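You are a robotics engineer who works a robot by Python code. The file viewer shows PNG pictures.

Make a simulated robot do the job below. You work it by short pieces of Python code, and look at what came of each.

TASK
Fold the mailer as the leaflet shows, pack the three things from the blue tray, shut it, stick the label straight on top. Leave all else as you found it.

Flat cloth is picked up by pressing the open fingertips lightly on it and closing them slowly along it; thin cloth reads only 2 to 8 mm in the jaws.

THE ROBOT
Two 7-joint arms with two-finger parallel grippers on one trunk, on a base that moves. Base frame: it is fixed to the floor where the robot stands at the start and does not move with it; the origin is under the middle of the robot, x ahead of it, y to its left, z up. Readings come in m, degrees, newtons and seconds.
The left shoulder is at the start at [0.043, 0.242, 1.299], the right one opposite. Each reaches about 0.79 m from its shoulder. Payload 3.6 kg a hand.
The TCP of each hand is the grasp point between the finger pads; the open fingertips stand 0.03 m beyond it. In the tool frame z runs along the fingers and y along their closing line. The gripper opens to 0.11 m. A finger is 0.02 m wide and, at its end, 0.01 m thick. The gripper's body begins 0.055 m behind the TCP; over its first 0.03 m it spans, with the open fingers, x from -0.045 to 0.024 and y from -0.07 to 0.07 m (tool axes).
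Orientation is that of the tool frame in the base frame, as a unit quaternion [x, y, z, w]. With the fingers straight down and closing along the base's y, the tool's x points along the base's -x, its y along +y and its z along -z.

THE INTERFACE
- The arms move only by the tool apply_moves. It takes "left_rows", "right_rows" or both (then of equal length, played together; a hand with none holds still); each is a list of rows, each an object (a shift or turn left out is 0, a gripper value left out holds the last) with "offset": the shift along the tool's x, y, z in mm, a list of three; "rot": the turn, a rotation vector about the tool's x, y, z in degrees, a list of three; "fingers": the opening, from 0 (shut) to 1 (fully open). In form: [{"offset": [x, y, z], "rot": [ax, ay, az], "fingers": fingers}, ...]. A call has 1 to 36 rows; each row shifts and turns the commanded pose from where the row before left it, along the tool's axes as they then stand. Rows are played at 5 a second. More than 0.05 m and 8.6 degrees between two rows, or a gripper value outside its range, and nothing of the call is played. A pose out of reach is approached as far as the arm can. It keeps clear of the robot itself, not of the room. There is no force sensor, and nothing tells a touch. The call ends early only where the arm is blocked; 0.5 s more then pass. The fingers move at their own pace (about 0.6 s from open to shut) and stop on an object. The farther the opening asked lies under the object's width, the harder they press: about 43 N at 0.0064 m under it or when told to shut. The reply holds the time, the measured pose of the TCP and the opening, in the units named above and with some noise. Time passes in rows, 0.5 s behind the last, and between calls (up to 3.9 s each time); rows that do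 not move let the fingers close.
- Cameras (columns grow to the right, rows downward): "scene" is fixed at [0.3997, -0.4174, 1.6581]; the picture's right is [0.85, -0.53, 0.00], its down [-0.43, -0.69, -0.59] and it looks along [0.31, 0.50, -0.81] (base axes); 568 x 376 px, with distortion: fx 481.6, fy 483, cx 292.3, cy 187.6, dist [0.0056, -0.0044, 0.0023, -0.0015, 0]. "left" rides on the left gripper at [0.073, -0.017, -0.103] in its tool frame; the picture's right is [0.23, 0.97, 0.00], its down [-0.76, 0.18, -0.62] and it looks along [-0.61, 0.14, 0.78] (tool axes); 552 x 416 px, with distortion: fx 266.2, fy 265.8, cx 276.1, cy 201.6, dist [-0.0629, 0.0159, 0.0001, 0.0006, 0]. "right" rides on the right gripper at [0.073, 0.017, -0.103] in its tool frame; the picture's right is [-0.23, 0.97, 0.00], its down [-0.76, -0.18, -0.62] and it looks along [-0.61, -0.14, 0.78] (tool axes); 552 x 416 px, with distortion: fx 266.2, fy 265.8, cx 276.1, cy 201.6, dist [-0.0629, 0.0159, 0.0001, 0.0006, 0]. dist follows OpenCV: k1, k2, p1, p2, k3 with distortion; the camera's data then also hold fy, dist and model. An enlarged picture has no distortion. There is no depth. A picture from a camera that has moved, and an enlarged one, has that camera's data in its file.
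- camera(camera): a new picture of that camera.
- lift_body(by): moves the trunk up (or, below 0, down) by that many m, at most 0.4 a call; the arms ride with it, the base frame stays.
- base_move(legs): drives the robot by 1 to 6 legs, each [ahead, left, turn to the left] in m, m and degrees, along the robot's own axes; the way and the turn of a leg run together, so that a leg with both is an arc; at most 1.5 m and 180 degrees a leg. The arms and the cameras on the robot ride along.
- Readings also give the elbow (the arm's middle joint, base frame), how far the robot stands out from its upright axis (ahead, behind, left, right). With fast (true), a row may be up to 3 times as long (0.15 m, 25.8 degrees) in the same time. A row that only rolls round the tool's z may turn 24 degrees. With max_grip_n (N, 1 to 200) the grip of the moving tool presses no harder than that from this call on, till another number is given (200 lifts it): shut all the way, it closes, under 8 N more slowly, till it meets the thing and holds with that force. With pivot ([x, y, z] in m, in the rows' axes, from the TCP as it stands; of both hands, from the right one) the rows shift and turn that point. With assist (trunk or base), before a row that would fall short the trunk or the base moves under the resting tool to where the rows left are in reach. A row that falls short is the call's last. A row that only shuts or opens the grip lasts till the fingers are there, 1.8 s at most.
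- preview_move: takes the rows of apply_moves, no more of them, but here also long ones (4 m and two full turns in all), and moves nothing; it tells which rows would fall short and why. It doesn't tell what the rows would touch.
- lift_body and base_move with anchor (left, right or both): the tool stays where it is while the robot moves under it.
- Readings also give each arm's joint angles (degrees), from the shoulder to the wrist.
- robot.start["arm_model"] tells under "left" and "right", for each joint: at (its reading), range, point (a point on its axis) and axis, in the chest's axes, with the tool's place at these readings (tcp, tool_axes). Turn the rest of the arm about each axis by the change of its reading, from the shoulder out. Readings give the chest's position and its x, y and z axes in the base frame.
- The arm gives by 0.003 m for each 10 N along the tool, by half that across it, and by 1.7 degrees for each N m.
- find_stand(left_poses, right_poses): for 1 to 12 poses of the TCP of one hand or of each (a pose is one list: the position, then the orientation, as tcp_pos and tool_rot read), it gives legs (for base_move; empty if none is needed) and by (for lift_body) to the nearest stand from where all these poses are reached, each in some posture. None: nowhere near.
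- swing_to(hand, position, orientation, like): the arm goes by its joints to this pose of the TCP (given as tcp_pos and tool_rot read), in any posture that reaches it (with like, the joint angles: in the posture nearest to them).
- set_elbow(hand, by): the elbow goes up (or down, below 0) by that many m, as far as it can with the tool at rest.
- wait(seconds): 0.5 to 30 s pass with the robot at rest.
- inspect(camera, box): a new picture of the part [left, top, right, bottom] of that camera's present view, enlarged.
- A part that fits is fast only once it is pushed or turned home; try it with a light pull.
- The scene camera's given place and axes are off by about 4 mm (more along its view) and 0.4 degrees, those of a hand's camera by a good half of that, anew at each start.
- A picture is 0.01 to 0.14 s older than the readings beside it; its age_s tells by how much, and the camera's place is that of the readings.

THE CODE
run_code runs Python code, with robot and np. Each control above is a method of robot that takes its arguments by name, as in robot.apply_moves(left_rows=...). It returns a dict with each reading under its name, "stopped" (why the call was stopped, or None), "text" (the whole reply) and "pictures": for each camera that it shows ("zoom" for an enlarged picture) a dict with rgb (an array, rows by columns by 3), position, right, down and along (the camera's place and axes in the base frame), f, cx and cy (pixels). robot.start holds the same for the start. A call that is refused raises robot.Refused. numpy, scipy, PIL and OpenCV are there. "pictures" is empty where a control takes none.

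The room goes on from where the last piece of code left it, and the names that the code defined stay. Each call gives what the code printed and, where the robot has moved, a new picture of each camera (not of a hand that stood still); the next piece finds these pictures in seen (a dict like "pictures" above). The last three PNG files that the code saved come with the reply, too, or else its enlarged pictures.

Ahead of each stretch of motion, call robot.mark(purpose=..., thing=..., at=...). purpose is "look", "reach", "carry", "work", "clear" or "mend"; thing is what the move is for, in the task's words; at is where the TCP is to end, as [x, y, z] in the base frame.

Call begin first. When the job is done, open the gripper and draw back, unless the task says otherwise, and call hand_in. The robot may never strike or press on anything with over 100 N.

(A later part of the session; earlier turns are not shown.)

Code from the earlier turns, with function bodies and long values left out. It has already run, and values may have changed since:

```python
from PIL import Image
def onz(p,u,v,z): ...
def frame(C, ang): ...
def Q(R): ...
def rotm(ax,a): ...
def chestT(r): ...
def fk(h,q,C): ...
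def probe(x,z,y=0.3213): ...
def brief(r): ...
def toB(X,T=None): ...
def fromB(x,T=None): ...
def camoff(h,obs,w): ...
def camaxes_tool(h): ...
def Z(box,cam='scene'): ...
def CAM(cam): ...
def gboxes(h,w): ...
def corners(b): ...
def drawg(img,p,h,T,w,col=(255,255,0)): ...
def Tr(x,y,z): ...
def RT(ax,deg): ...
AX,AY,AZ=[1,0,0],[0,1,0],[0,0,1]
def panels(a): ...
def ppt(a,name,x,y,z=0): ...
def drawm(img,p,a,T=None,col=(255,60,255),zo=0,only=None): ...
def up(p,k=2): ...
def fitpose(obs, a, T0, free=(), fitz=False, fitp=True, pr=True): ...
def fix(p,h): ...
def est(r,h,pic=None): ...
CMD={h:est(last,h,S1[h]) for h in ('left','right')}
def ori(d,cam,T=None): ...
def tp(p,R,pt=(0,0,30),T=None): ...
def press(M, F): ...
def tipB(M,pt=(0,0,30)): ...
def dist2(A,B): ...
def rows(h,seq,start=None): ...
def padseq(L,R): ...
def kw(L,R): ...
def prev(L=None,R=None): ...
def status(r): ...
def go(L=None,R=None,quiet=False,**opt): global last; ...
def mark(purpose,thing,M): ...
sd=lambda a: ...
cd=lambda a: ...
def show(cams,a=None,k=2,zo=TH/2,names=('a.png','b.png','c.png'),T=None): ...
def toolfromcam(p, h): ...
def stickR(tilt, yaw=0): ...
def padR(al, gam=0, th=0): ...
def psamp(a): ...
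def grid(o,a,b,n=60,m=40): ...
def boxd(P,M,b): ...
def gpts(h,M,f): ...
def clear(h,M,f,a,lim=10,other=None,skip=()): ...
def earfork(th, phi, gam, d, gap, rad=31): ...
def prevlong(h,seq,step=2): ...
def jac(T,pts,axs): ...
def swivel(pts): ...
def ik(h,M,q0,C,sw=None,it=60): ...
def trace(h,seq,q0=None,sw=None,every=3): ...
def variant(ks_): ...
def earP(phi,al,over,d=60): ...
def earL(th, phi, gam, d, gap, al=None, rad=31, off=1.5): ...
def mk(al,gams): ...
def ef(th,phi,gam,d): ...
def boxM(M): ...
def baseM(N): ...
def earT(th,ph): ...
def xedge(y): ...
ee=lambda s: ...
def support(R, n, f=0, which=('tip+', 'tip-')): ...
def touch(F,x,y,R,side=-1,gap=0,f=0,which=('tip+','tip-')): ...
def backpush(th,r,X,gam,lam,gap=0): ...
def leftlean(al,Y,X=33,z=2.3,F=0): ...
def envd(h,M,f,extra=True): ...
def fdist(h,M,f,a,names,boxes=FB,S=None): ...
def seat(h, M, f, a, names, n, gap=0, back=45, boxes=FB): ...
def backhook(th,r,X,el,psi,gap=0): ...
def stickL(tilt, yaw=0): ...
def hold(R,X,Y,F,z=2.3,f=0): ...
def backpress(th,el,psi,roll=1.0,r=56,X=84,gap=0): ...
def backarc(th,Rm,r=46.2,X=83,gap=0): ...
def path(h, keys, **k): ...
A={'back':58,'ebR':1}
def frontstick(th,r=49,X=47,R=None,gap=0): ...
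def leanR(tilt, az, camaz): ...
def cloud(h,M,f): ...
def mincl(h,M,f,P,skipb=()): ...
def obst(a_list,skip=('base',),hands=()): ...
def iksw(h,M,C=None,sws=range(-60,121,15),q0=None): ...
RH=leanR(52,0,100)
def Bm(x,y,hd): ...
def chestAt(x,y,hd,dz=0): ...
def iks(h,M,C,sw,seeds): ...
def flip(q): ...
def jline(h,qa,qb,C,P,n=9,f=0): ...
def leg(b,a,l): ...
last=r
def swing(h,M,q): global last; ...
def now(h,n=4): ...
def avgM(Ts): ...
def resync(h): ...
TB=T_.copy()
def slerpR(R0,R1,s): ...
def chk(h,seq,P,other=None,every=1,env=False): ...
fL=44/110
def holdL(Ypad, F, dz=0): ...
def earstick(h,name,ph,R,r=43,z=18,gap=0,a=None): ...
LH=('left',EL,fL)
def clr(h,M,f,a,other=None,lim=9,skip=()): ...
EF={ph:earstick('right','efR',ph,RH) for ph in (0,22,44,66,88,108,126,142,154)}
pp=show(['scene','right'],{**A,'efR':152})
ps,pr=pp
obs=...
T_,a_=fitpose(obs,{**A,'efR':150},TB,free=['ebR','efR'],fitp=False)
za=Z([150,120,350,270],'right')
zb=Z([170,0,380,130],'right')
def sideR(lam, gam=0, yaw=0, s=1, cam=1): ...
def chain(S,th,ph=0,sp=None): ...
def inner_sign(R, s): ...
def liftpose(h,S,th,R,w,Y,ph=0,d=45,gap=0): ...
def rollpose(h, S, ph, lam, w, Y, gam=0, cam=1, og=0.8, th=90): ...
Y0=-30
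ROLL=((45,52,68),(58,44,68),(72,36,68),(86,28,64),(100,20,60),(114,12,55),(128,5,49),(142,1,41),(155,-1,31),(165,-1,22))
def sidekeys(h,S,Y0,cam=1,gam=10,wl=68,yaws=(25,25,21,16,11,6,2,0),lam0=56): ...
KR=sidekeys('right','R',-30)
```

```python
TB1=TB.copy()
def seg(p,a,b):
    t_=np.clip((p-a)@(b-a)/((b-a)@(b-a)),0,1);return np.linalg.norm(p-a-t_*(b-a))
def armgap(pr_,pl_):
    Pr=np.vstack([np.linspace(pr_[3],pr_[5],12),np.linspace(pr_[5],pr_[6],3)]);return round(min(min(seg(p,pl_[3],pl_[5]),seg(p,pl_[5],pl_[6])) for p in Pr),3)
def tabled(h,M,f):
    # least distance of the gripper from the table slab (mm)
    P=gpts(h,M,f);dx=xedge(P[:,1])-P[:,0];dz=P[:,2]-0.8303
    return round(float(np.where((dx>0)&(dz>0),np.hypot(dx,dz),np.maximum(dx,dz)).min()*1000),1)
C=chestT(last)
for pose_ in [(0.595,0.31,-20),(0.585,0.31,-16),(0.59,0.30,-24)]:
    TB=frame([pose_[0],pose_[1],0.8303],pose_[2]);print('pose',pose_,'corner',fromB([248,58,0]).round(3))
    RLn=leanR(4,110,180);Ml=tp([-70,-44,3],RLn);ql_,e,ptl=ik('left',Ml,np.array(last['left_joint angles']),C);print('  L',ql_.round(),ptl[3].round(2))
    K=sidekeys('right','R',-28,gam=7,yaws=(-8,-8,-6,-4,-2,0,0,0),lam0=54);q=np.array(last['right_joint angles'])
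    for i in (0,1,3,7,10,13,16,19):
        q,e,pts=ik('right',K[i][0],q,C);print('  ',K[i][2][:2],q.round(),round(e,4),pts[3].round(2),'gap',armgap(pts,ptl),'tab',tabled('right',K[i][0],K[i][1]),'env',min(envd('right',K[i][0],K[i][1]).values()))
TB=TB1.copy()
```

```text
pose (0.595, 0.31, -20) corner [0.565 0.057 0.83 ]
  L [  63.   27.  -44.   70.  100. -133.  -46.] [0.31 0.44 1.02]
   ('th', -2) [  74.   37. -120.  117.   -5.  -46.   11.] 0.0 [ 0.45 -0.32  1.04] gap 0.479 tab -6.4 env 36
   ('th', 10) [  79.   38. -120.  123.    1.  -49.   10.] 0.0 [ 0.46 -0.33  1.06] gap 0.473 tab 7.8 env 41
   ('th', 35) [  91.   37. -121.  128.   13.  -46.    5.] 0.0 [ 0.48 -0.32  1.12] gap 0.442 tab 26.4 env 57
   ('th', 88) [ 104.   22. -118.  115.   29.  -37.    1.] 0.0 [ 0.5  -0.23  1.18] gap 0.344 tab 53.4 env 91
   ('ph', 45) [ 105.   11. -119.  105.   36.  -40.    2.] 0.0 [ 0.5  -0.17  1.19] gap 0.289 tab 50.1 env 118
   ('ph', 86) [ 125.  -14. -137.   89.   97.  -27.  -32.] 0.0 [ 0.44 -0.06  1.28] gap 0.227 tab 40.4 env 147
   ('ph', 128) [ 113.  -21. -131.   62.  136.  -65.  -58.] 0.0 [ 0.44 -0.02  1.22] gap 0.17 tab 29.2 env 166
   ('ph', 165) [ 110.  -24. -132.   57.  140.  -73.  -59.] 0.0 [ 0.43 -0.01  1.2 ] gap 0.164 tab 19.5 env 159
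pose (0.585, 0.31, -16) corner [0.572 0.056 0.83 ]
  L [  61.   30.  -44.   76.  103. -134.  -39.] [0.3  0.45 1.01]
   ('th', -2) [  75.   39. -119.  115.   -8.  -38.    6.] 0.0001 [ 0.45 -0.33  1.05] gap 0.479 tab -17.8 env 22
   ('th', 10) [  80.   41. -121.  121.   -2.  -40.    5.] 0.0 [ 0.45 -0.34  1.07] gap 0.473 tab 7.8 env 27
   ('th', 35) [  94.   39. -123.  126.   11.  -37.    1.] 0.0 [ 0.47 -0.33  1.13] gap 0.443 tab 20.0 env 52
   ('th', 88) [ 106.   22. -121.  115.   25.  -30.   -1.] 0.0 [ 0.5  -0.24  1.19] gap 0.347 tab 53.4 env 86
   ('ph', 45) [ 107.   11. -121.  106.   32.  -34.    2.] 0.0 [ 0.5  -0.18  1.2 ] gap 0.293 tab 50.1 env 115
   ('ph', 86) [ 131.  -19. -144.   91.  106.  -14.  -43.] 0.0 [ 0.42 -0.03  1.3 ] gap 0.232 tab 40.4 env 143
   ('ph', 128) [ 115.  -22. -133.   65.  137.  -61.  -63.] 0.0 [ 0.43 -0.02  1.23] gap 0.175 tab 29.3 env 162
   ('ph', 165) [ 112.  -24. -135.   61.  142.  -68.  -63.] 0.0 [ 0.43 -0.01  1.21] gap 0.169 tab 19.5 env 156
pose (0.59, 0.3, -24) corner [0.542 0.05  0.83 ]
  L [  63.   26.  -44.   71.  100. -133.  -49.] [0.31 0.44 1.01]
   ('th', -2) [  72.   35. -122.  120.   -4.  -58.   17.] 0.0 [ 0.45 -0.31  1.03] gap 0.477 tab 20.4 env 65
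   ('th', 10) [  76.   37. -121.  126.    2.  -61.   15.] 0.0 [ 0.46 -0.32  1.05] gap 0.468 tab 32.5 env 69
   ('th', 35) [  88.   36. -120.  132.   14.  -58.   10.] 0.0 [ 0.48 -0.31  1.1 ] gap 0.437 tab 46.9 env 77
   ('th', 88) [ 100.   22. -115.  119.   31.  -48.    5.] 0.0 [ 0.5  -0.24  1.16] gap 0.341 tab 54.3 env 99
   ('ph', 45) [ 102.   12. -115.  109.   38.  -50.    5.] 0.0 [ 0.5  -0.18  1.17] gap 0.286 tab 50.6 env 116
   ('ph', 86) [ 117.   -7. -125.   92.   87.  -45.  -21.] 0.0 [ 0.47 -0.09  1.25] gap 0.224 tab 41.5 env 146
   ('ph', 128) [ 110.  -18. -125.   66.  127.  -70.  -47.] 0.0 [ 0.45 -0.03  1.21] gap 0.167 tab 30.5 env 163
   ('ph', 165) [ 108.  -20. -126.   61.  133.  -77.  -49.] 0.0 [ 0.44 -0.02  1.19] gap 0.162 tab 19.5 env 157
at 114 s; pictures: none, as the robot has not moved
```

```python
P15=frame([0.59,0.312,0.8303],-24)
M163=earstick('right','efR',163,RH);print(tipB(M163).round(1),clr('right',M163,0,{**A,'efR':163},LH))
TB=P15.copy();Rw=sideR(54,0,-8);Mw=tp([275,-36,48],Rw);TB=TB1.copy();print(tipB(Mw).round(1))
mark('work','front right ear (fold in)',M163)
r=go(R=path('right',[(M163,0,1),(M163,0,1)]),quiet=True)
Rs=path('right',[(EF[142],0,1),(EF[108],0,1),(tp([128,-16,20],RH),0,1),(tp([160,-4,28],RH),0,1),(Mw,0)])
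chk('right',Rs,obst([A],skip=('efR',)),LH,env=True);prev(R=Rs)
mark('reach','right side panel',Mw)
r=go(R=Rs)
pp=show(['scene','right'],A)
```

```text
[ 67.6 -39.7  18.3] {'tip+|base': 7.4, 'tip+|efR': 3.0, 'tip-|efR': 0.1, 'fin-|efR': 4.9}
[327.9 118.8  48. ]
right 0:8.4tip+/z9/e167 1:7.9tip+/z9/e154 2:10.1tip+/z11/e141 3:17.9tip+/z19/e127 4:22.6tip+/z24/e112 5:26.9tip+/z28/e104 6:30.8tip+/z32/e103 7:42.5tip+/z35/e108 8:63.3tip+/z38/e112 9:86.0tip-/z39/e110 10:109.1tip-/z40/e99
right_rows 11 max step 35.1 1.6
every row is in reach
left tip [-66.7 -45.9   4.8] aim [-65.4 -48.1  -4.8] drot [ 1.1  0.2 -0.4] w 0.0434 elbow [0.3224, 0.4434, 1.0336] q [66.5, 27.1, -43.3, 59.1, 81.3, -115.9, -94.0]
right tip [329.5 117.4  45.6] aim [327.9 118.8  48. ] drot [ 0.1 -0.3  0.1] w 0.0002 elbow [0.467, -0.3261, 1.0842] q [83.5, 39.6, -117.1, 140.1, 17.1, -69.5, 12.1]
t 117.4 stopped None chest [0.1234, 0.0329, 1.1714] out [0.696, 0.326, 0.44, 0.494]
at 117 s; pictures: scene, right, a.png, b.png
```

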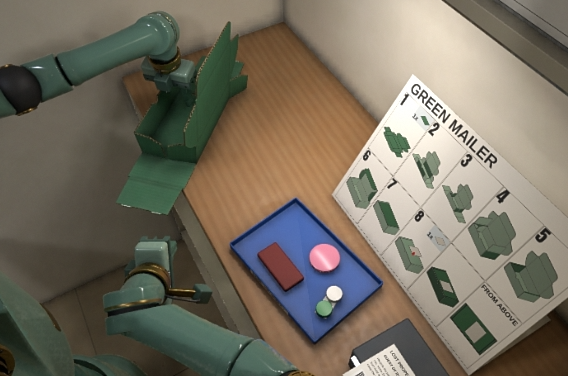

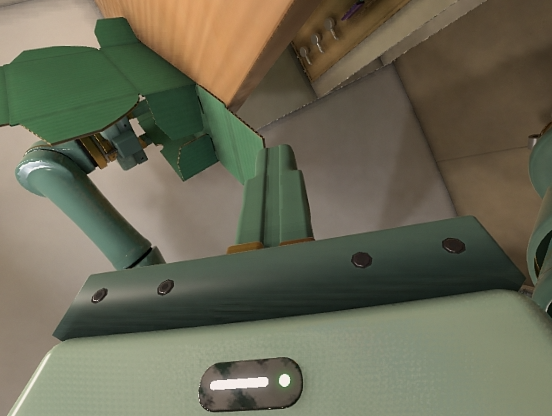

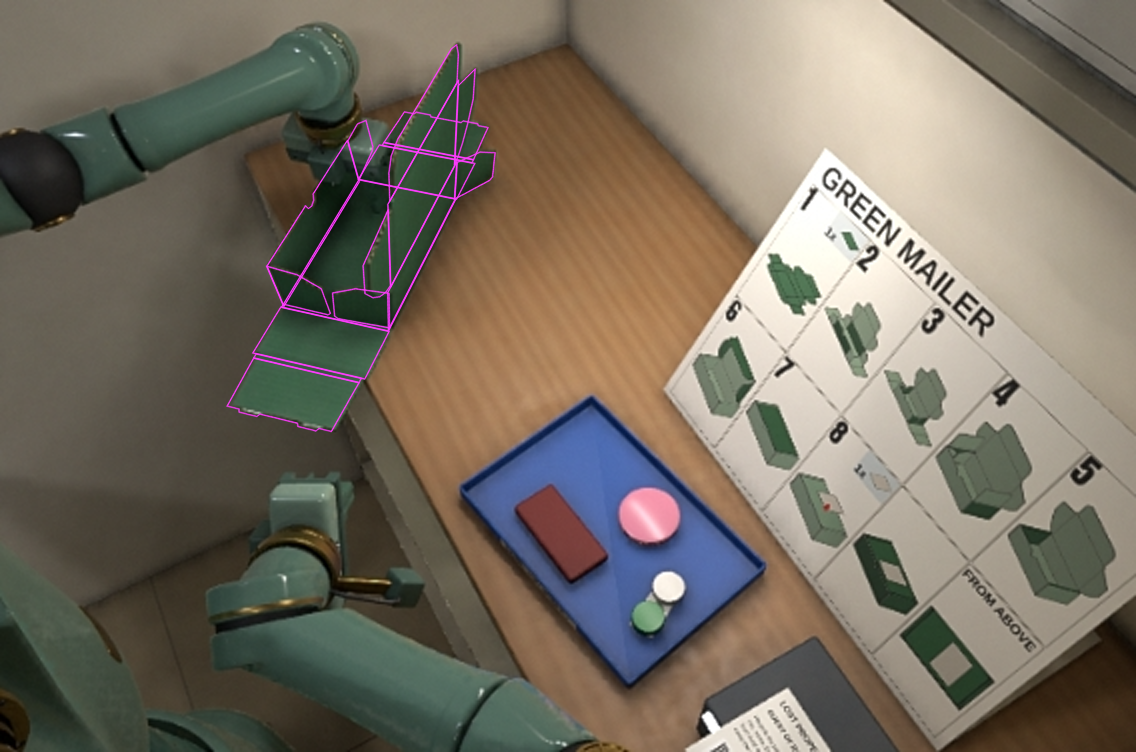

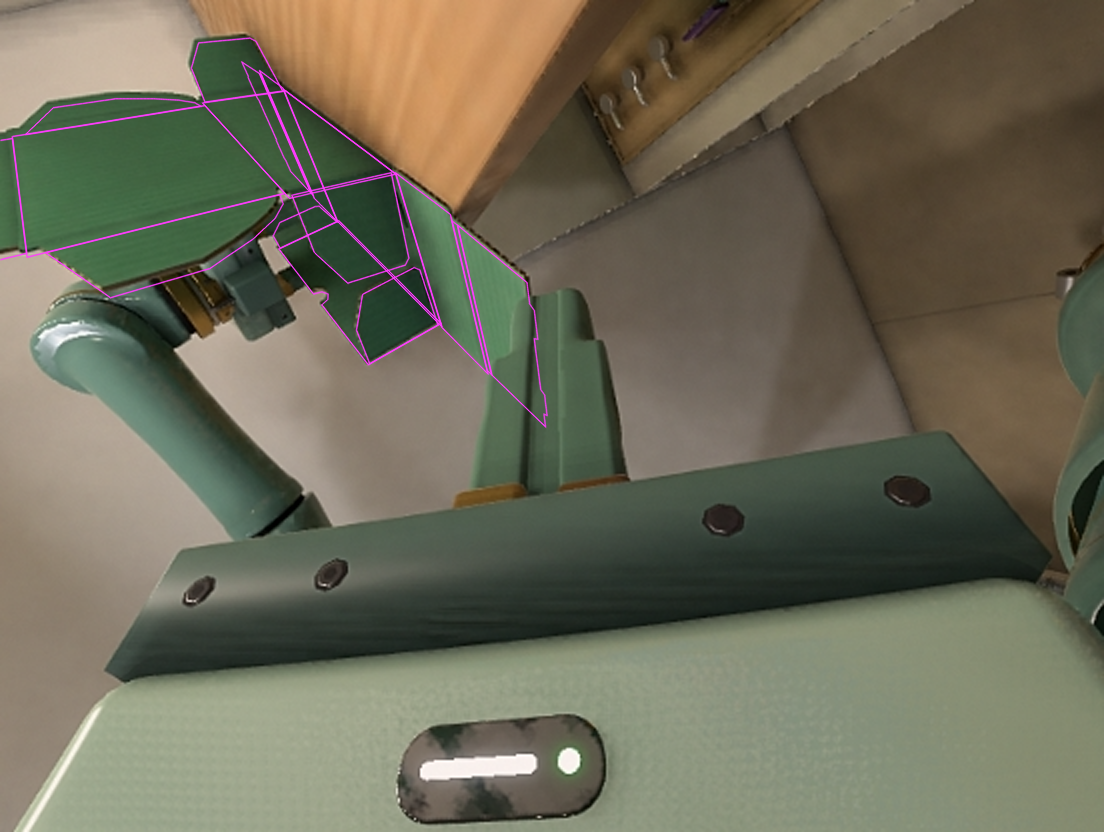

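```python
RLp=leanR(0.5,270,180);MLp=tp([-66,-64.1,7],RLp)
k=CMD['left'].copy();k[2,3]+=0.013
mark('reach','mailer front wall (to grip it)',MLp)
r=go(path('left',[(k,fL,1),(MLp,fL,2)]),quiet=True);resync('left');print(tipB(CMD['left']).round(1))
r=go(path('left',[(MLp,0,1),(MLp,0,1)]))
pp=show(['left'],{**A,'front':90})
```

```text
[-66.4 -62.9   6.2]
left tip [-65.7 -64.8   5.3] aim [-66.  -64.1   7. ] drot [ 0.2 -0.   0.1] w 0.0027 elbow [0.3221, 0.4503, 1.0381] q [67.6, 28.3, -39.9, 54.1, 89.2, -119.6, -97.4]
right tip [326.2 117.2  45.9] aim [327.9 118.8  48. ] drot [ 0.1 -0.4  0.1] w 0.0002 elbow [0.4628, -0.3278, 1.0866] q [83.6, 39.5, -117.0, 140.1, 17.2, -69.6, 12.1]
t 119.0 stopped None chest [0.1256, 0.035, 1.1718] out [0.697, 0.326, 0.447, 0.493]
at 119 s; pictures: scene, left, a.png
```

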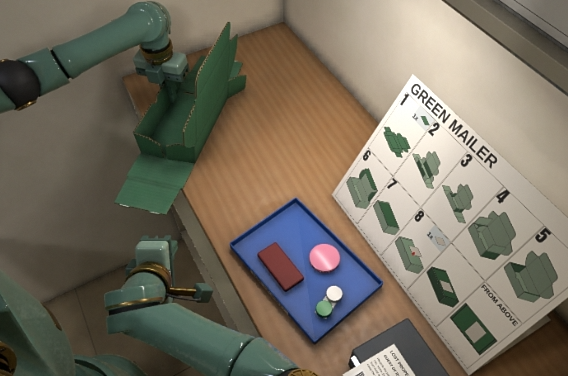

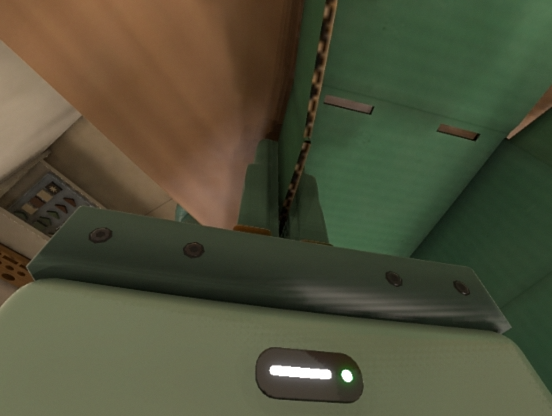

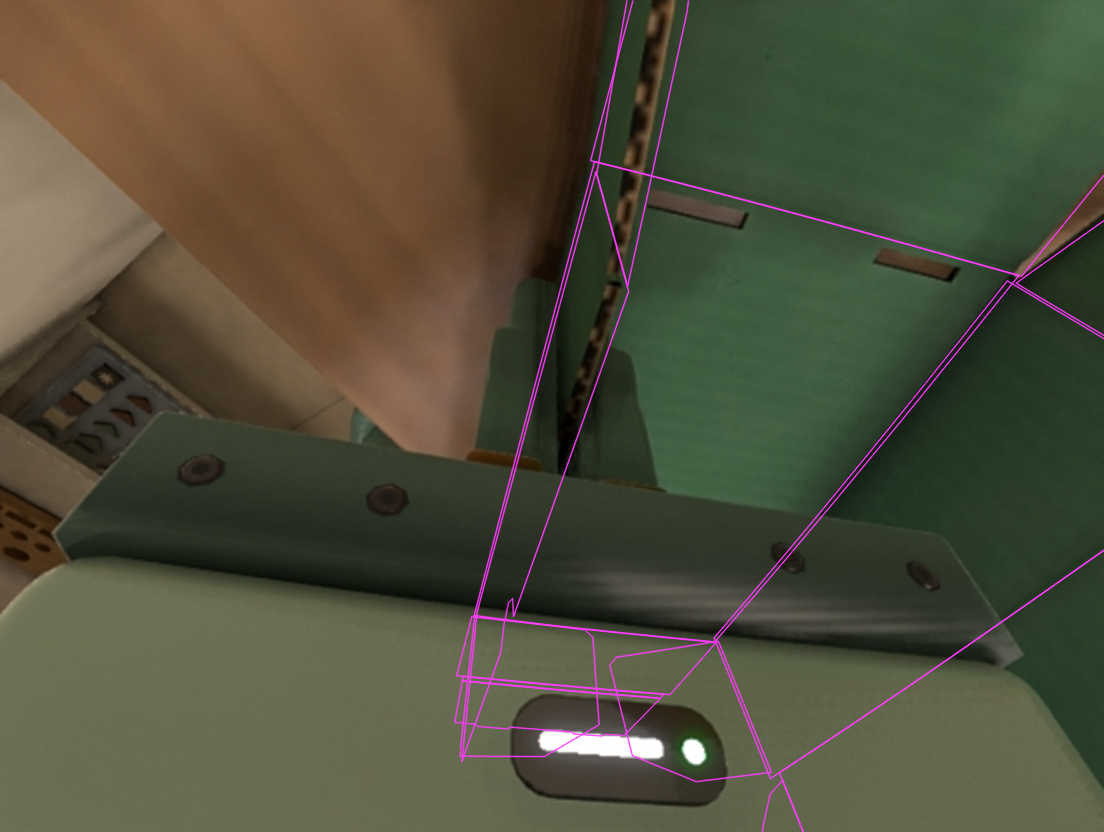

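```python
def boxmove(h,T0,T1,n,f,M0=None,lift=0):
    M0=CMD[h] if M0 is None else M0;rel=np.linalg.inv(T0)@M0;out=[]
    a0=np.degrees(np.arctan2(T0[1,1],T0[0,1]));a1=np.degrees(np.arctan2(T1[1,1],T1[0,1]))
    for i in range(1,n+1):
        u=i/n;s=u*u*(3-2*u)*0.6+0.4*u
        M=frame(T0[:3,3]+(T1[:3,3]-T0[:3,3])*s,a0+(a1-a0)*s)@rel
        if i<n: M[2,3]+=lift/1000
        out.append((M,f))
    return out
Ls=boxmove('left',TB,P15,7,0,lift=0.7);Mp=Ls[-1][0].copy();Mp[2,3]-=0.004;Ls+=[(Mp,0)]
prev(Ls)
mark('carry','mailer',Mp)
TB=P15.copy();r=go(Ls);A['front']=89.5
pp=show(['scene','left','right'],A)
```

```text
left_rows 8 max step 17.5 4.3
every row is in reach
left tip [-64.9 -63.6   5.9] aim [-66.  -64.1   3. ] drot [ 0.1 -0.  -0.2] w 0.0027 elbow [0.2817, 0.4719, 1.0065] q [57.9, 33.6, -43.0, 82.8, 99.5, -128.7, -48.7]
right tip [274.7 -36.9  45.2] aim [275. -36.  48.] drot [-0.1 -0.4  0.1] w 0.0002 elbow [0.4628, -0.3278, 1.0866] q [83.4, 39.5, -117.1, 140.0, 17.0, -69.5, 12.1]
t 120.9 stopped None chest [0.1251, 0.0335, 1.1725] out [0.612, 0.326, 0.476, 0.493]
at 121 s; pictures: scene, left, a.png, b.png, c.png
```

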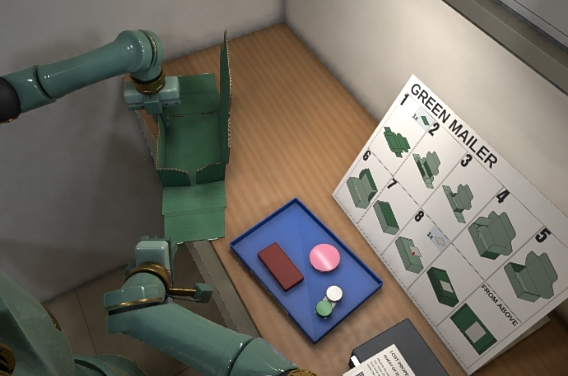

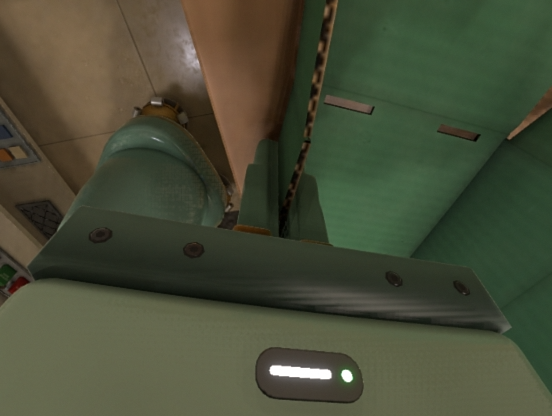

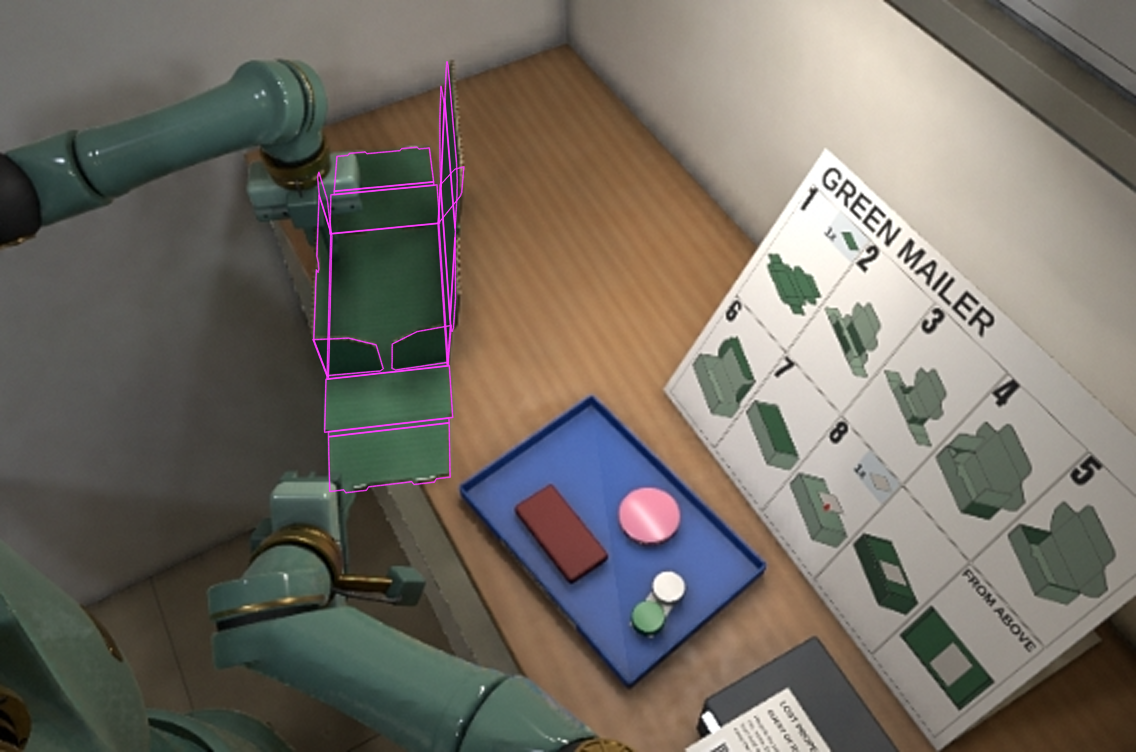

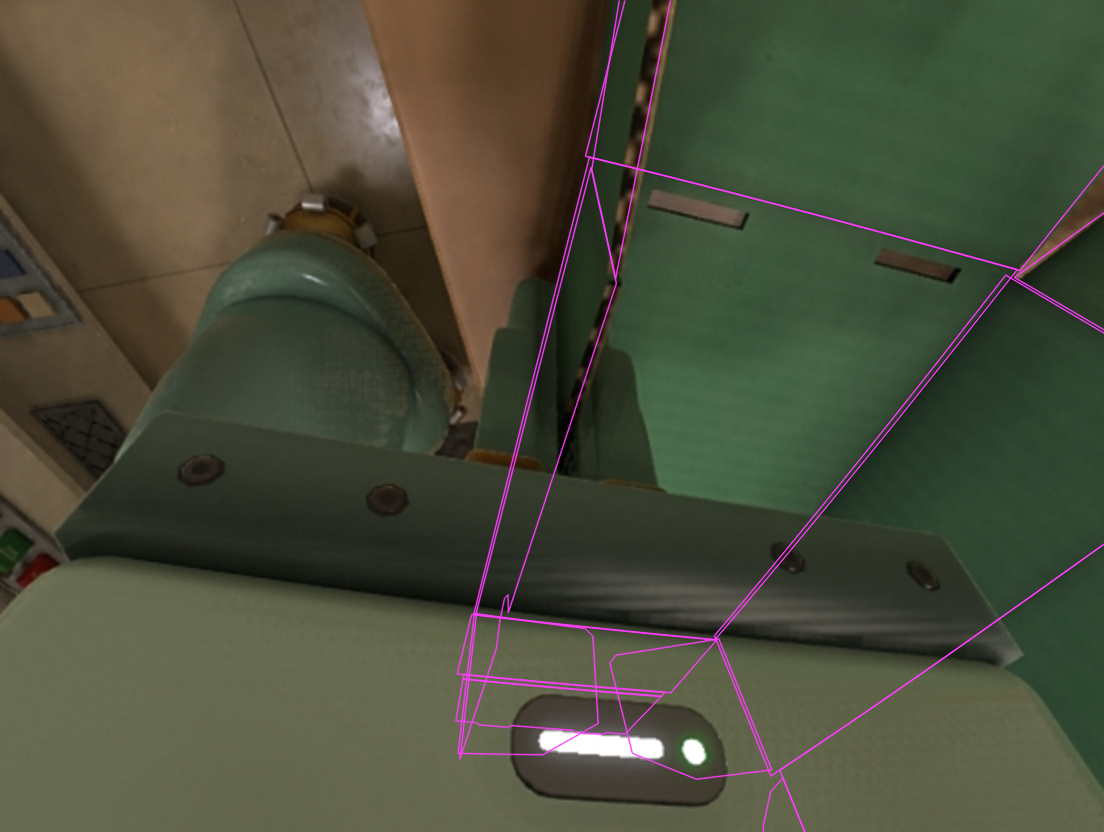

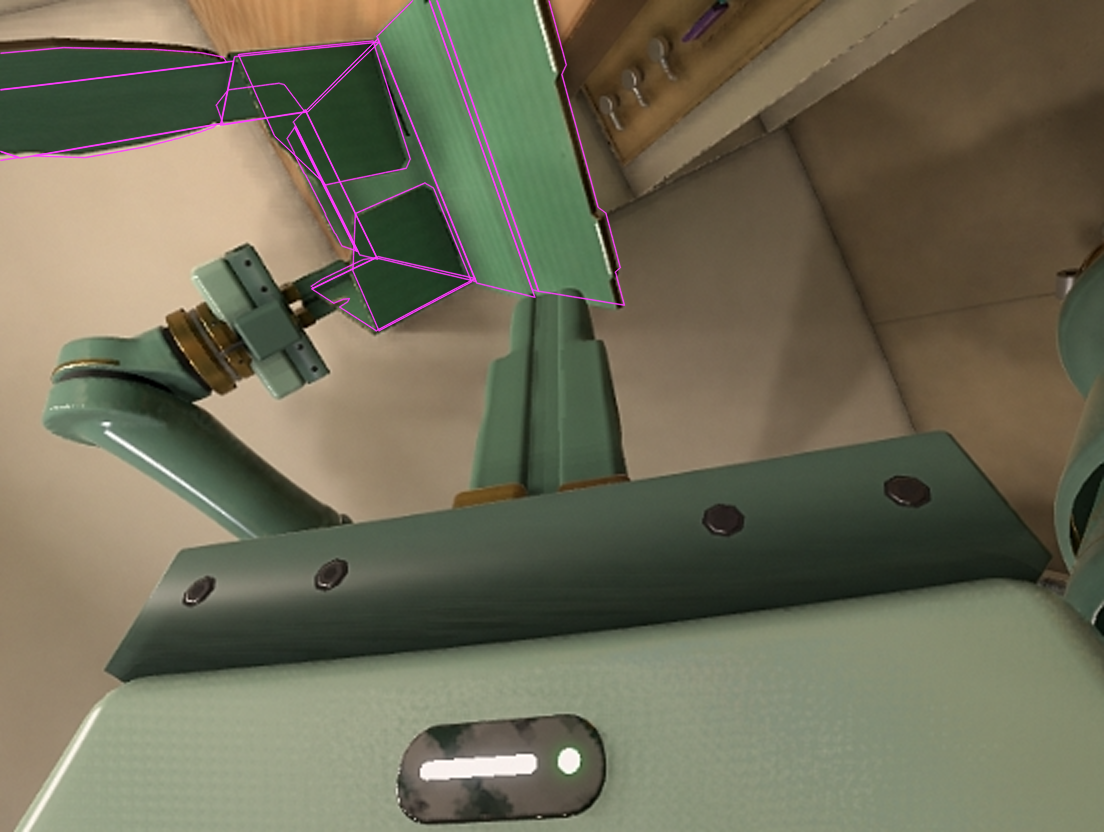

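```python
za=Z([135,150,255,250]);zb=Z([100,0,330,175],'right');za2=up(za,2);zb2=up(zb,2)
Image.fromarray(za2['rgb']).save('a.png');Image.fromarray(zb2['rgb']).save('b.png')
Image.fromarray(drawm(za2['rgb'].copy(),za2,A,zo=1.15)).save('c.png')
```

```text
at 121 s; pictures: a.png, b.png, c.png
```

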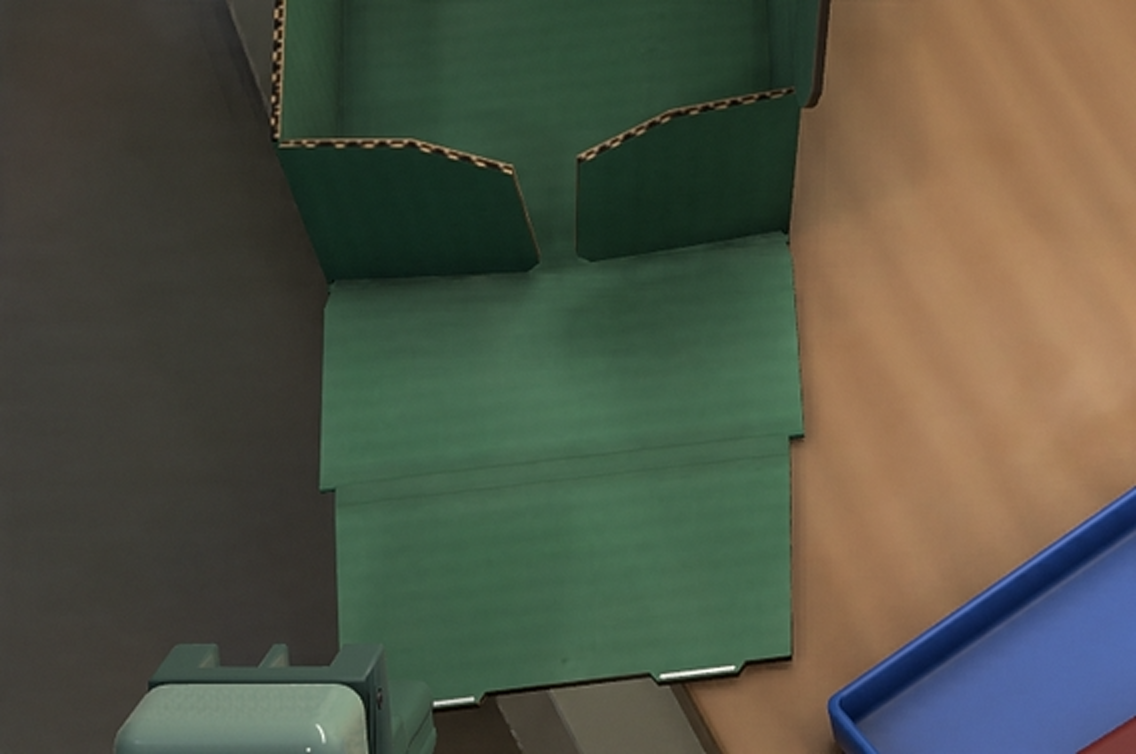

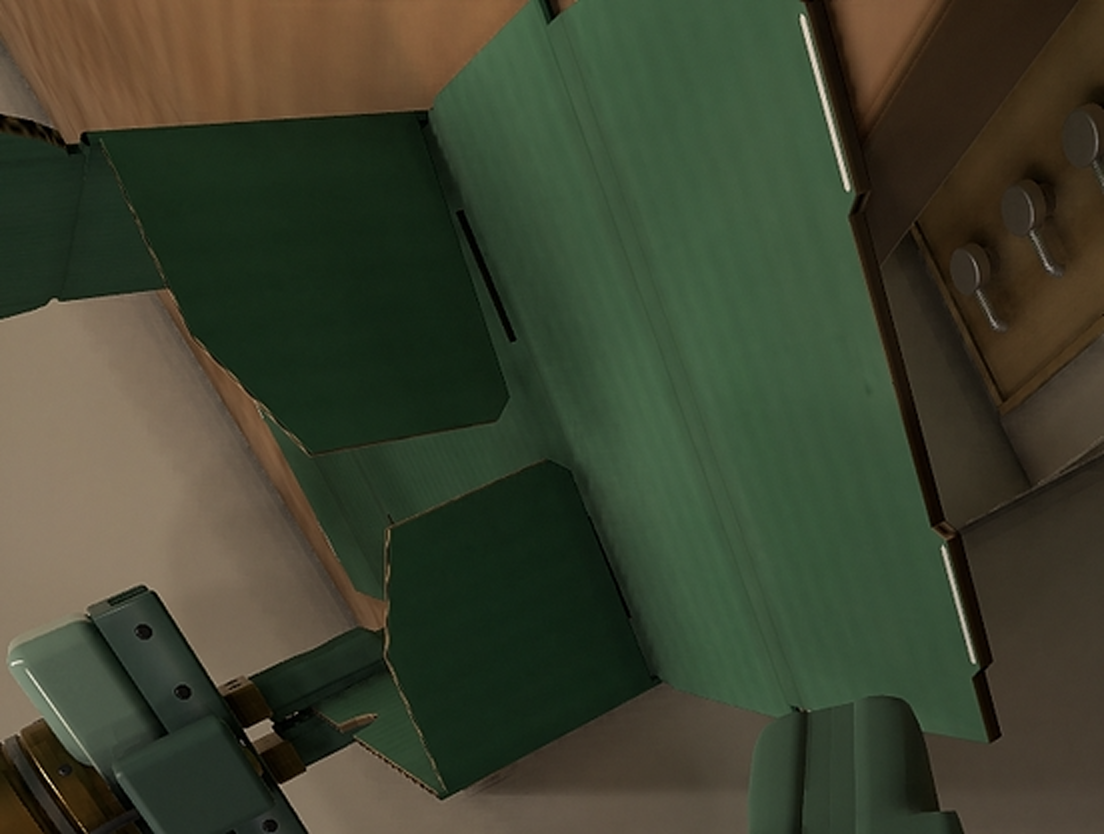

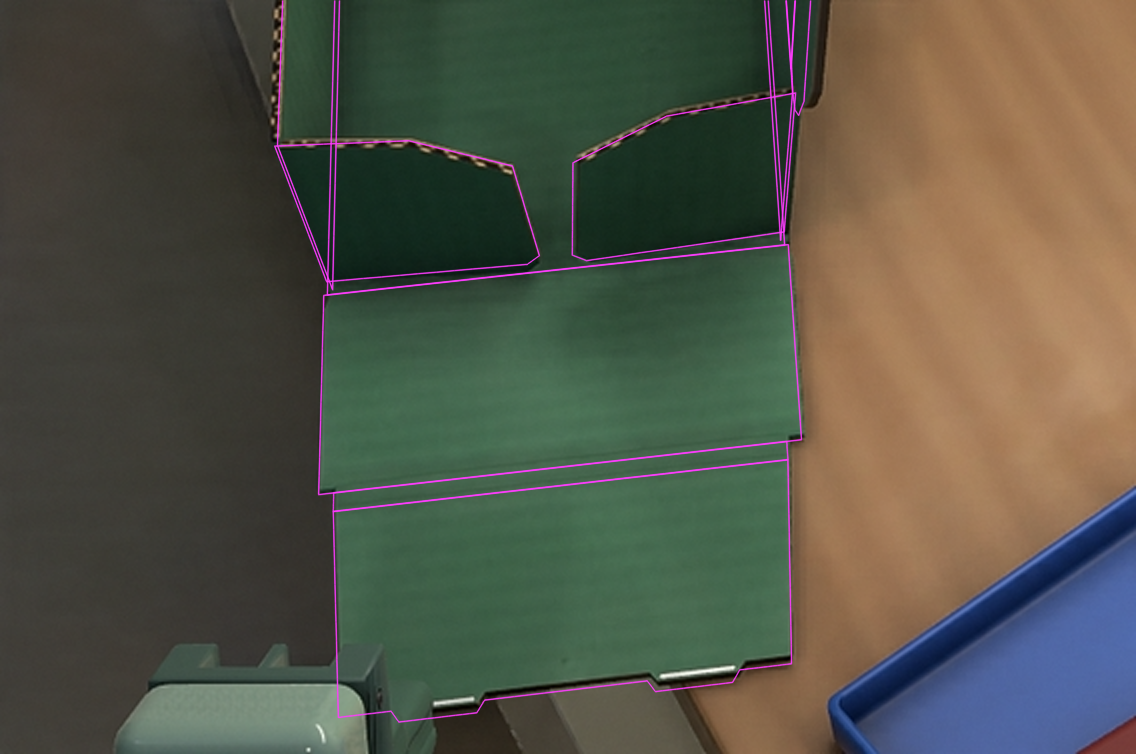

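```python
obs=[(za2,320,488,'oR',67,-65,1.15),(za2,803,435,'oR',67,65,1.15),(za2,791,656,'iR',64,58.5,1.15),(za2,513,170,'efR',60,-47,0),(za2,540,261,'efR',60,-6,-1.15),(za2,577,160,'ebR',60,47,0),(za2,578,257,'ebR',60,6,-1.15),(za2,274,143,'front',105,-65.5,0),
 (zb2,989,742,'iR',64,-58.5,1.15),(zb2,312,457,'ebR',60,47,-1.15),(zb2,499,421,'ebR',60,6,-1.15),(zb2,391,527,'efR',60,-47,-1.15),(zb2,549,460,'efR',60,-6,-1.15),(zb2,442,798,'front',105,-65.5,-1.15),(zb2,85,134,'back',105,66,-1.15),(zb2,548,22,'oR',67,61,1.15),(zb2,662,681,'base',106,-65,1.15),(zb2,430,110,'base',106,65,1.15)]
T_,a_=fitpose(obs,A,TB,free=['ebR','efR','back','front'],fitp=True)
for u,v in ((458,210),(511,342),(465,210),(517,341)): print(toB(onz(zb2,u,v,0.8303+0.0023),T_).round(1))
for u,v in ((800,15),(847,190),(943,545),(975,662),(850,213),(932,527),(974,678)): print(toB(onz(zb2,u,v,0.8303+0.0023),T_).round(1))
```

```text
d [ 0.9   2.2  -0.05  0.  ] C [0.5909 0.3142 0.8303] ang -24.05 {'ebR': np.float64(79.9), 'efR': np.float64(86.0), 'back': np.float64(79.9), 'front': np.float64(89.1)} res [-0.7 -0.4 -0.9 -0.7 -0.4 -0.1 -1.  -0.7 -0.8 -0.2 -0.6 -0.5 -1.3 -0.8
 -1.  -1.1  1.  -1.8  1.4 -2.   1.6 -1.4  0.9 -0.8  1.3 -1.5  1.3 -0.3
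  0.9 -1.8  0.6 -0.2  0.9 -0.2  0.1 -0.7]
[97.2 47.3  2.3]
[96.  19.8  2.3]
[101.4  46.5   2.3]
[100.1  19.6   2.3]
[243.5  42.6   2.3]
[243.6  22.8   2.3]
[243.8 -26.4   2.3]
[244.1 -46.    2.3]
[242.9  20.1   2.3]
[242.2 -23.5   2.3]
[242.6 -49.    2.3]
at 121 s; pictures: none, as the robot has not moved
```

```python
TB=T_.copy();A.update(ebR=80,efR=86,back=80,front=89.3);resync('right');print(tipB(CMD['right']).round(1))
LH=('left',now('left'),0.025)
KR=sidekeys('right','R',-29,gam=8,yaws=(-6,-6,-5,-3,-2,0,0,0),lam0=55)
fo=68/110
M0=liftpose('right','R',-1,KR[0][0][:3,:3],68,-29,d=49,gap=6)
Mq=M0.copy();Mq[:3,3]-=M0[:3,2]*0.040
Mq2=Mq.copy();Mq2[:3,3]+=TB[:3,:3]@np.array([0.006,0,0.022])
print(tipB(M0).round(),tipB(Mq).round())
Ra=path('right',[(Mq2,fo,2),(Mq,fo,1),(M0,fo,2)])
chk('right',Ra,obst([A],skip=()),LH,env=True);print([tabled('right',M,f) for M,f in Ra])
Rb=path('right',[(M,f,1) for M,f,_ in KR[:10]],start=M0)
Rc=path('right',[(M,f,1) for M,f,_ in KR[10:]],start=KR[9][0])
print(len(Rb),len(Rc));prev(R=Ra+Rb+Rc);trace('right',Ra+Rb+Rc,sw=-85,every=3)
for M,f,t_ in KR[10:]: print(t_,clr('right',M,f,{**A,**chain('R',90,t_[1]),'ebR':90,'efR':90,'back':86},LH,lim=6,skip=('oR','sR','iR','efR')))
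```

```text
[275.7 -37.   46.2]
[253. -32. -67.] [285. -35. -44.]
right 0:39.4tip-/z-28/e94 1:21.5tip-/z-58/e85 2:14.7tip-/z-80/e78 3:18.3fin-/z-94/e71 4:9.2fin-/z-103/e60
[63.5, 45.3, 36.3, 26.6, 14.3]
11 10
right_rows 26 max step 40.5 8.2
every row is in reach
0 [  71.   44. -112.  136.    8.  -63.    4.] sw -88 elb [ 0.43 -0.35  1.04]  
3 [  61.   40. -110.  122.   -4.  -53.    3.] sw -85 elb [ 0.42 -0.34  1.  ]  
6 [  64.   38. -110.  121.    0.  -54.    2.] sw -85 elb [ 0.43 -0.32  1.01]  
9 [  73.   38. -104.  130.   20.  -58.   -7.] sw -85 elb [ 0.45 -0.32  1.05]  
12 [ 81.  29. -98. 123.  36. -56. -14.] sw -85 elb [ 0.48 -0.27  1.08]  
15 [ 83.  18. -98. 111.  38. -58. -12.] sw -85 elb [ 0.49 -0.21  1.08]  
18 [ 87.   5. -94.  96.  68. -76. -21.] sw -85 elb [ 0.49 -0.14  1.1 ]  
21 [ 89.  -9. -93.  72.  96. -95. -32.] sw -85 elb [ 0.47 -0.07  1.11]  
24 [  87.  -18.  -94.   55.  106. -105.  -38.] sw -85 elb [ 0.44 -0.03  1.11]  
25 [  87.  -17.  -94.   57.  107. -105.  -37.] sw -85 elb [ 0.45 -0.03  1.11]  
('ph', 45, np.float64(53.1), np.float64(58.1)) {}
('ph', 58, np.float64(51.2), np.float64(53.3)) {}
('ph', 72, np.float64(51.0), np.float64(48.4)) {}
('ph', 86, np.float64(49.4), np.float64(46.2)) {}
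('ph', 100, np.float64(49.0), np.float64(42.6)) {}
('ph', 114, np.float64(49.3), np.float64(38.9)) {}
('ph', 128, np.float64(51.9), np.float64(31.3)) {}
('ph', 142, np.float64(52.9), np.float64(25.2)) {}
('ph', 155, np.float64(53.0), np.float64(20.3)) {}
('ph', 165, np.float64(48.9), np.float64(21.2)) {}
at 121 s; pictures: scene
```

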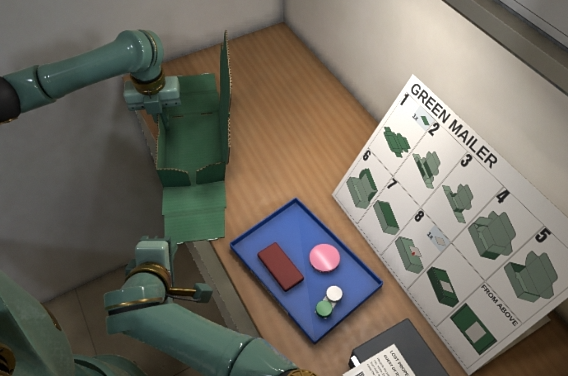

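```python
mark('reach','right side panel',M0)
r=go(R=Ra,quiet=True)
Rb=path('right',[(M,f,1) for M,f,_ in KR[1:8]])
mark('work','right side wall (fold up)',Rb[-1][0])
r=go(R=Rb)
za=up(Z([135,110,255,230]),2)
pp=show(['scene','right',za],{**A,**chain('R',88),'ebR':88,'efR':88})
```

```text
left tip [-63.  -64.1   6.5] aim [-63.6 -64.1   3. ] drot [ 0.1  0.  -0.2] w 0.0027 elbow [0.2817, 0.4719, 1.0065] q [58.1, 33.7, -43.0, 82.9, 99.7, -128.9, -48.4]
right tip [138.8 -27.1  89.9] aim [138.1 -29.   88.6] drot [-0.2  0.1 -0.1] w 0.0686 elbow [0.5025, -0.2252, 1.1602] q [99.3, 20.8, -114.4, 117.9, 29.7, -47.8, 5.7]
t 124.6 stopped None chest [0.1243, 0.0342, 1.1721] out [0.612, 0.326, 0.477, 0.394]
at 125 s; pictures: scene, right, a.png, b.png, c.png
```

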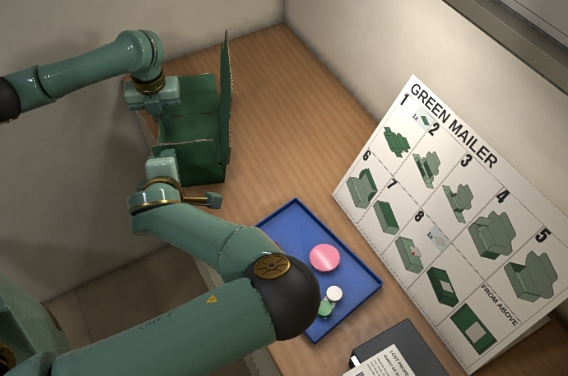

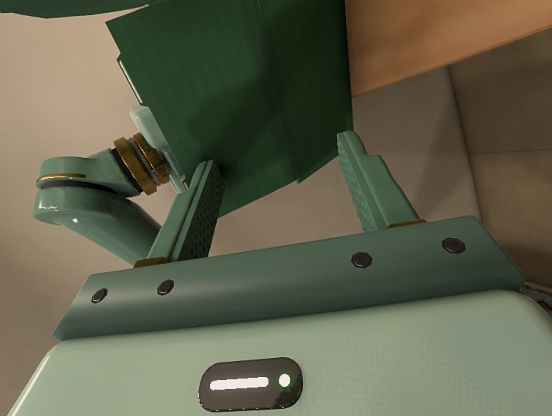

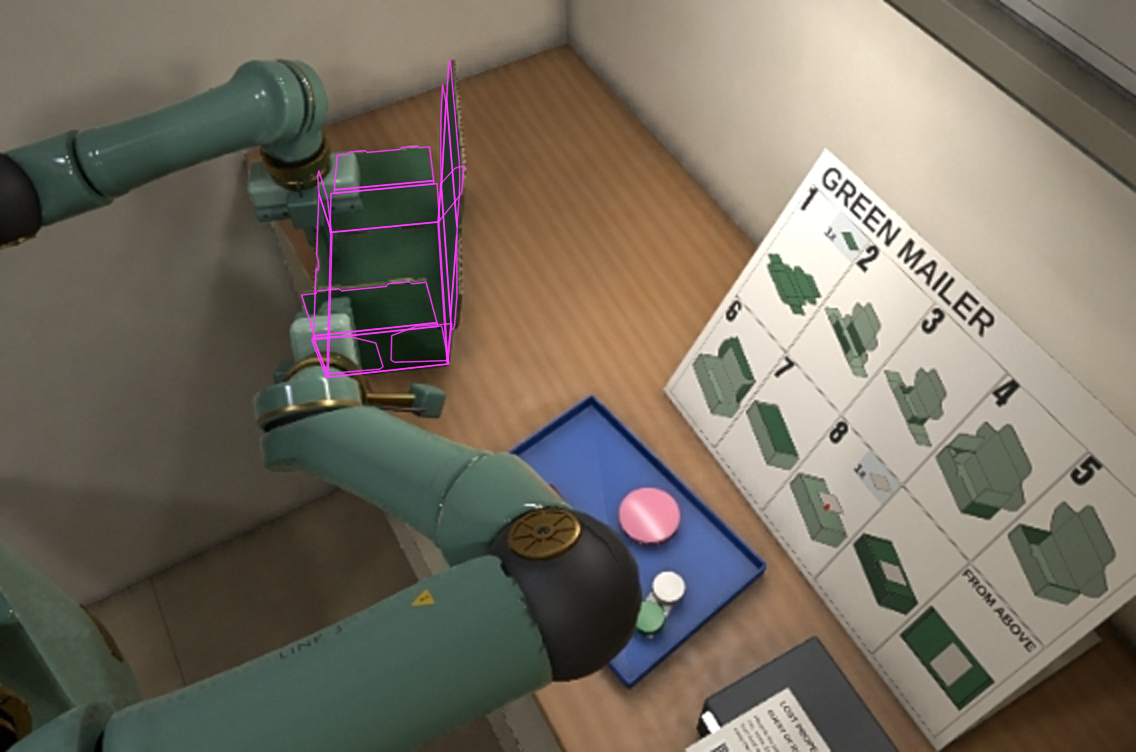

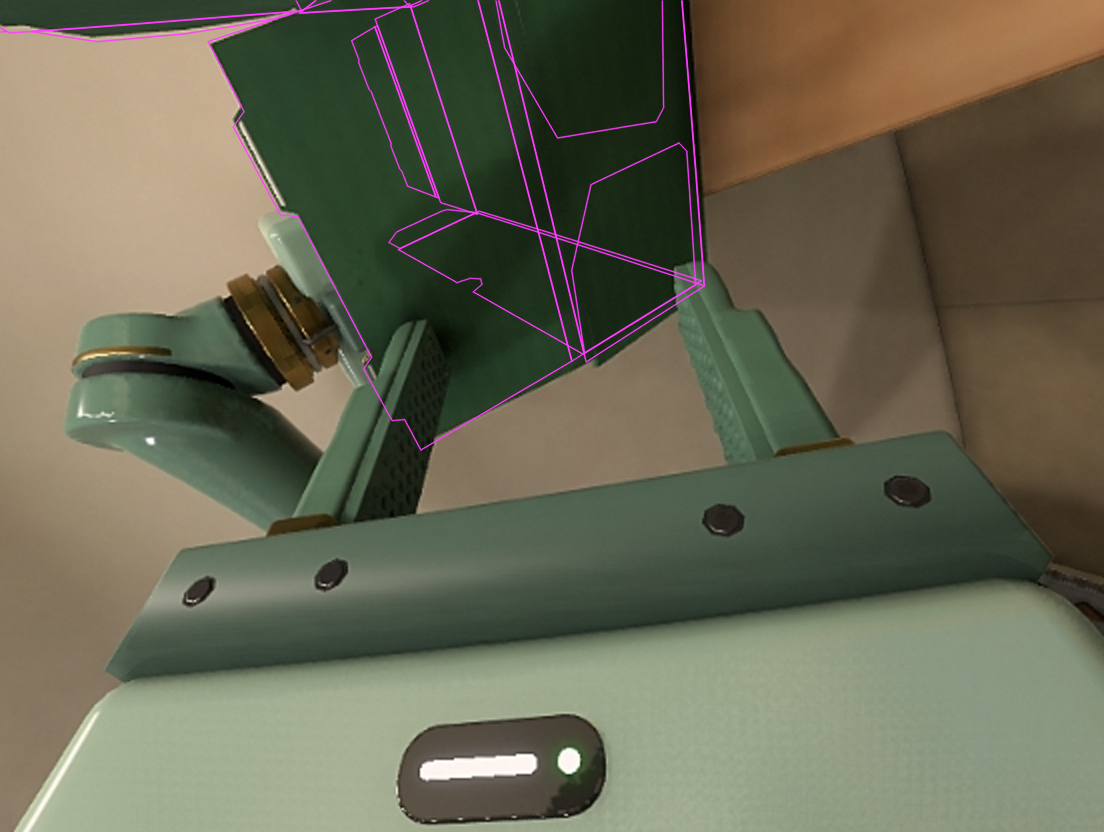

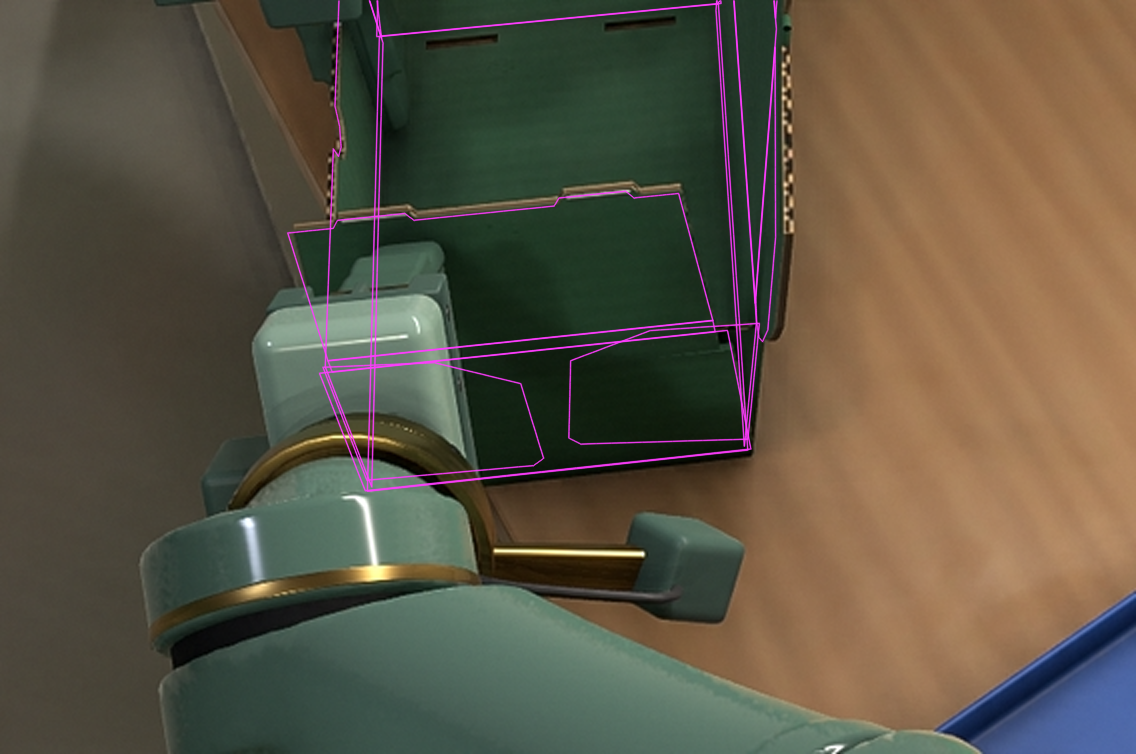

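```python
PHs=[45,58,72,86,100,114,128,142,155,165,172];LAs=[52,44,36,28,20,12,5,1,-1,-1,-1];Ws=[68,68,68,64,60,55,49,41,31,22.5,16]
def rollseq(h,S,Y0,cam,gam,ws,og=0.8):
    out=[]
    for w in ws:
        ph=np.interp(-w,[-x for x in Ws[2:]],PHs[2:]);lam=np.interp(ph,PHs,LAs)
        M,a,d,po=rollpose(h,S,ph,lam,w,Y0,gam=min(gam,4+gam*(ph-45)/60),cam=cam,og=og);out.append((M,w/110,(round(ph),round(lam),d,po[2])))
    return out
def lagf(K,f0):
    fs=[f0]+[k[1] for k in K]
    return [(k[0],fs[i],1) for i,k in enumerate(K)]+[(K[-1][0],fs[-1],1)]
K1=KR[8:13]+rollseq('right','R',-29,1,8,[64.6,61.2,57.8])
for M,f,t_ in K1: print(t_,tipB(M).round(1),round(f*110,1))
Rs=path('right',lagf(K1,fo));print(len(Rs));prev(R=Rs)
mark('work','right side wall (roll over the ears)',Rs[-1][0])
r=go(R=Rs)
za=up(Z([125,100,255,210]),2)
pp=show(['scene','right',za],{**A,**chain('R',90,106),'ebR':90,'efR':90})
```

```text
('ph', 15) [119.5 -29.   87.4] 68.0
('ph', 30) [106.2 -29.   82.5] 68.0
('ph', 45, np.float64(53.1), np.float64(58.1)) [ 88.5 -29.   84.9] 68.0
('ph', 58, np.float64(51.2), np.float64(53.3)) [ 85.  -29.   76.9] 68.0
('ph', 72, np.float64(51.0), np.float64(48.4)) [ 81.9 -29.   68.4] 68.0
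(84, 29, np.float64(49.6), np.float64(46.7)) [ 81.3 -29.   62.5] 64.6
(96, 22, np.float64(49.0), np.float64(43.7)) [ 81.2 -29.   55.3] 61.2
(106, 16, np.float64(49.0), np.float64(41.1)) [ 81.7 -29.   49.3] 57.8
9
right_rows 9 max step 19.0 8.2
every row is in reach
left tip [-63.6 -64.3   6.2] aim [-63.6 -64.1   3. ] drot [ 0.2 -0.  -0. ] w 0.0027 elbow [0.2817, 0.4719, 1.0065] q [58.0, 33.7, -42.9, 82.7, 99.5, -128.7, -48.6]
right tip [ 82.9 -27.2  52. ] aim [ 81.7 -29.   49.3] drot [-0.4 -0.2  0.1] w 0.0585 elbow [0.4648, -0.0521, 1.2159] q [111.5, -12.1, -120.2, 77.5, 109.6, -60.7, -36.5]
t 126.9 stopped None chest [0.1239, 0.034, 1.1722] out [0.613, 0.326, 0.476, 0.306]
at 127 s; pictures: scene, right, a.png, b.png, c.png
```

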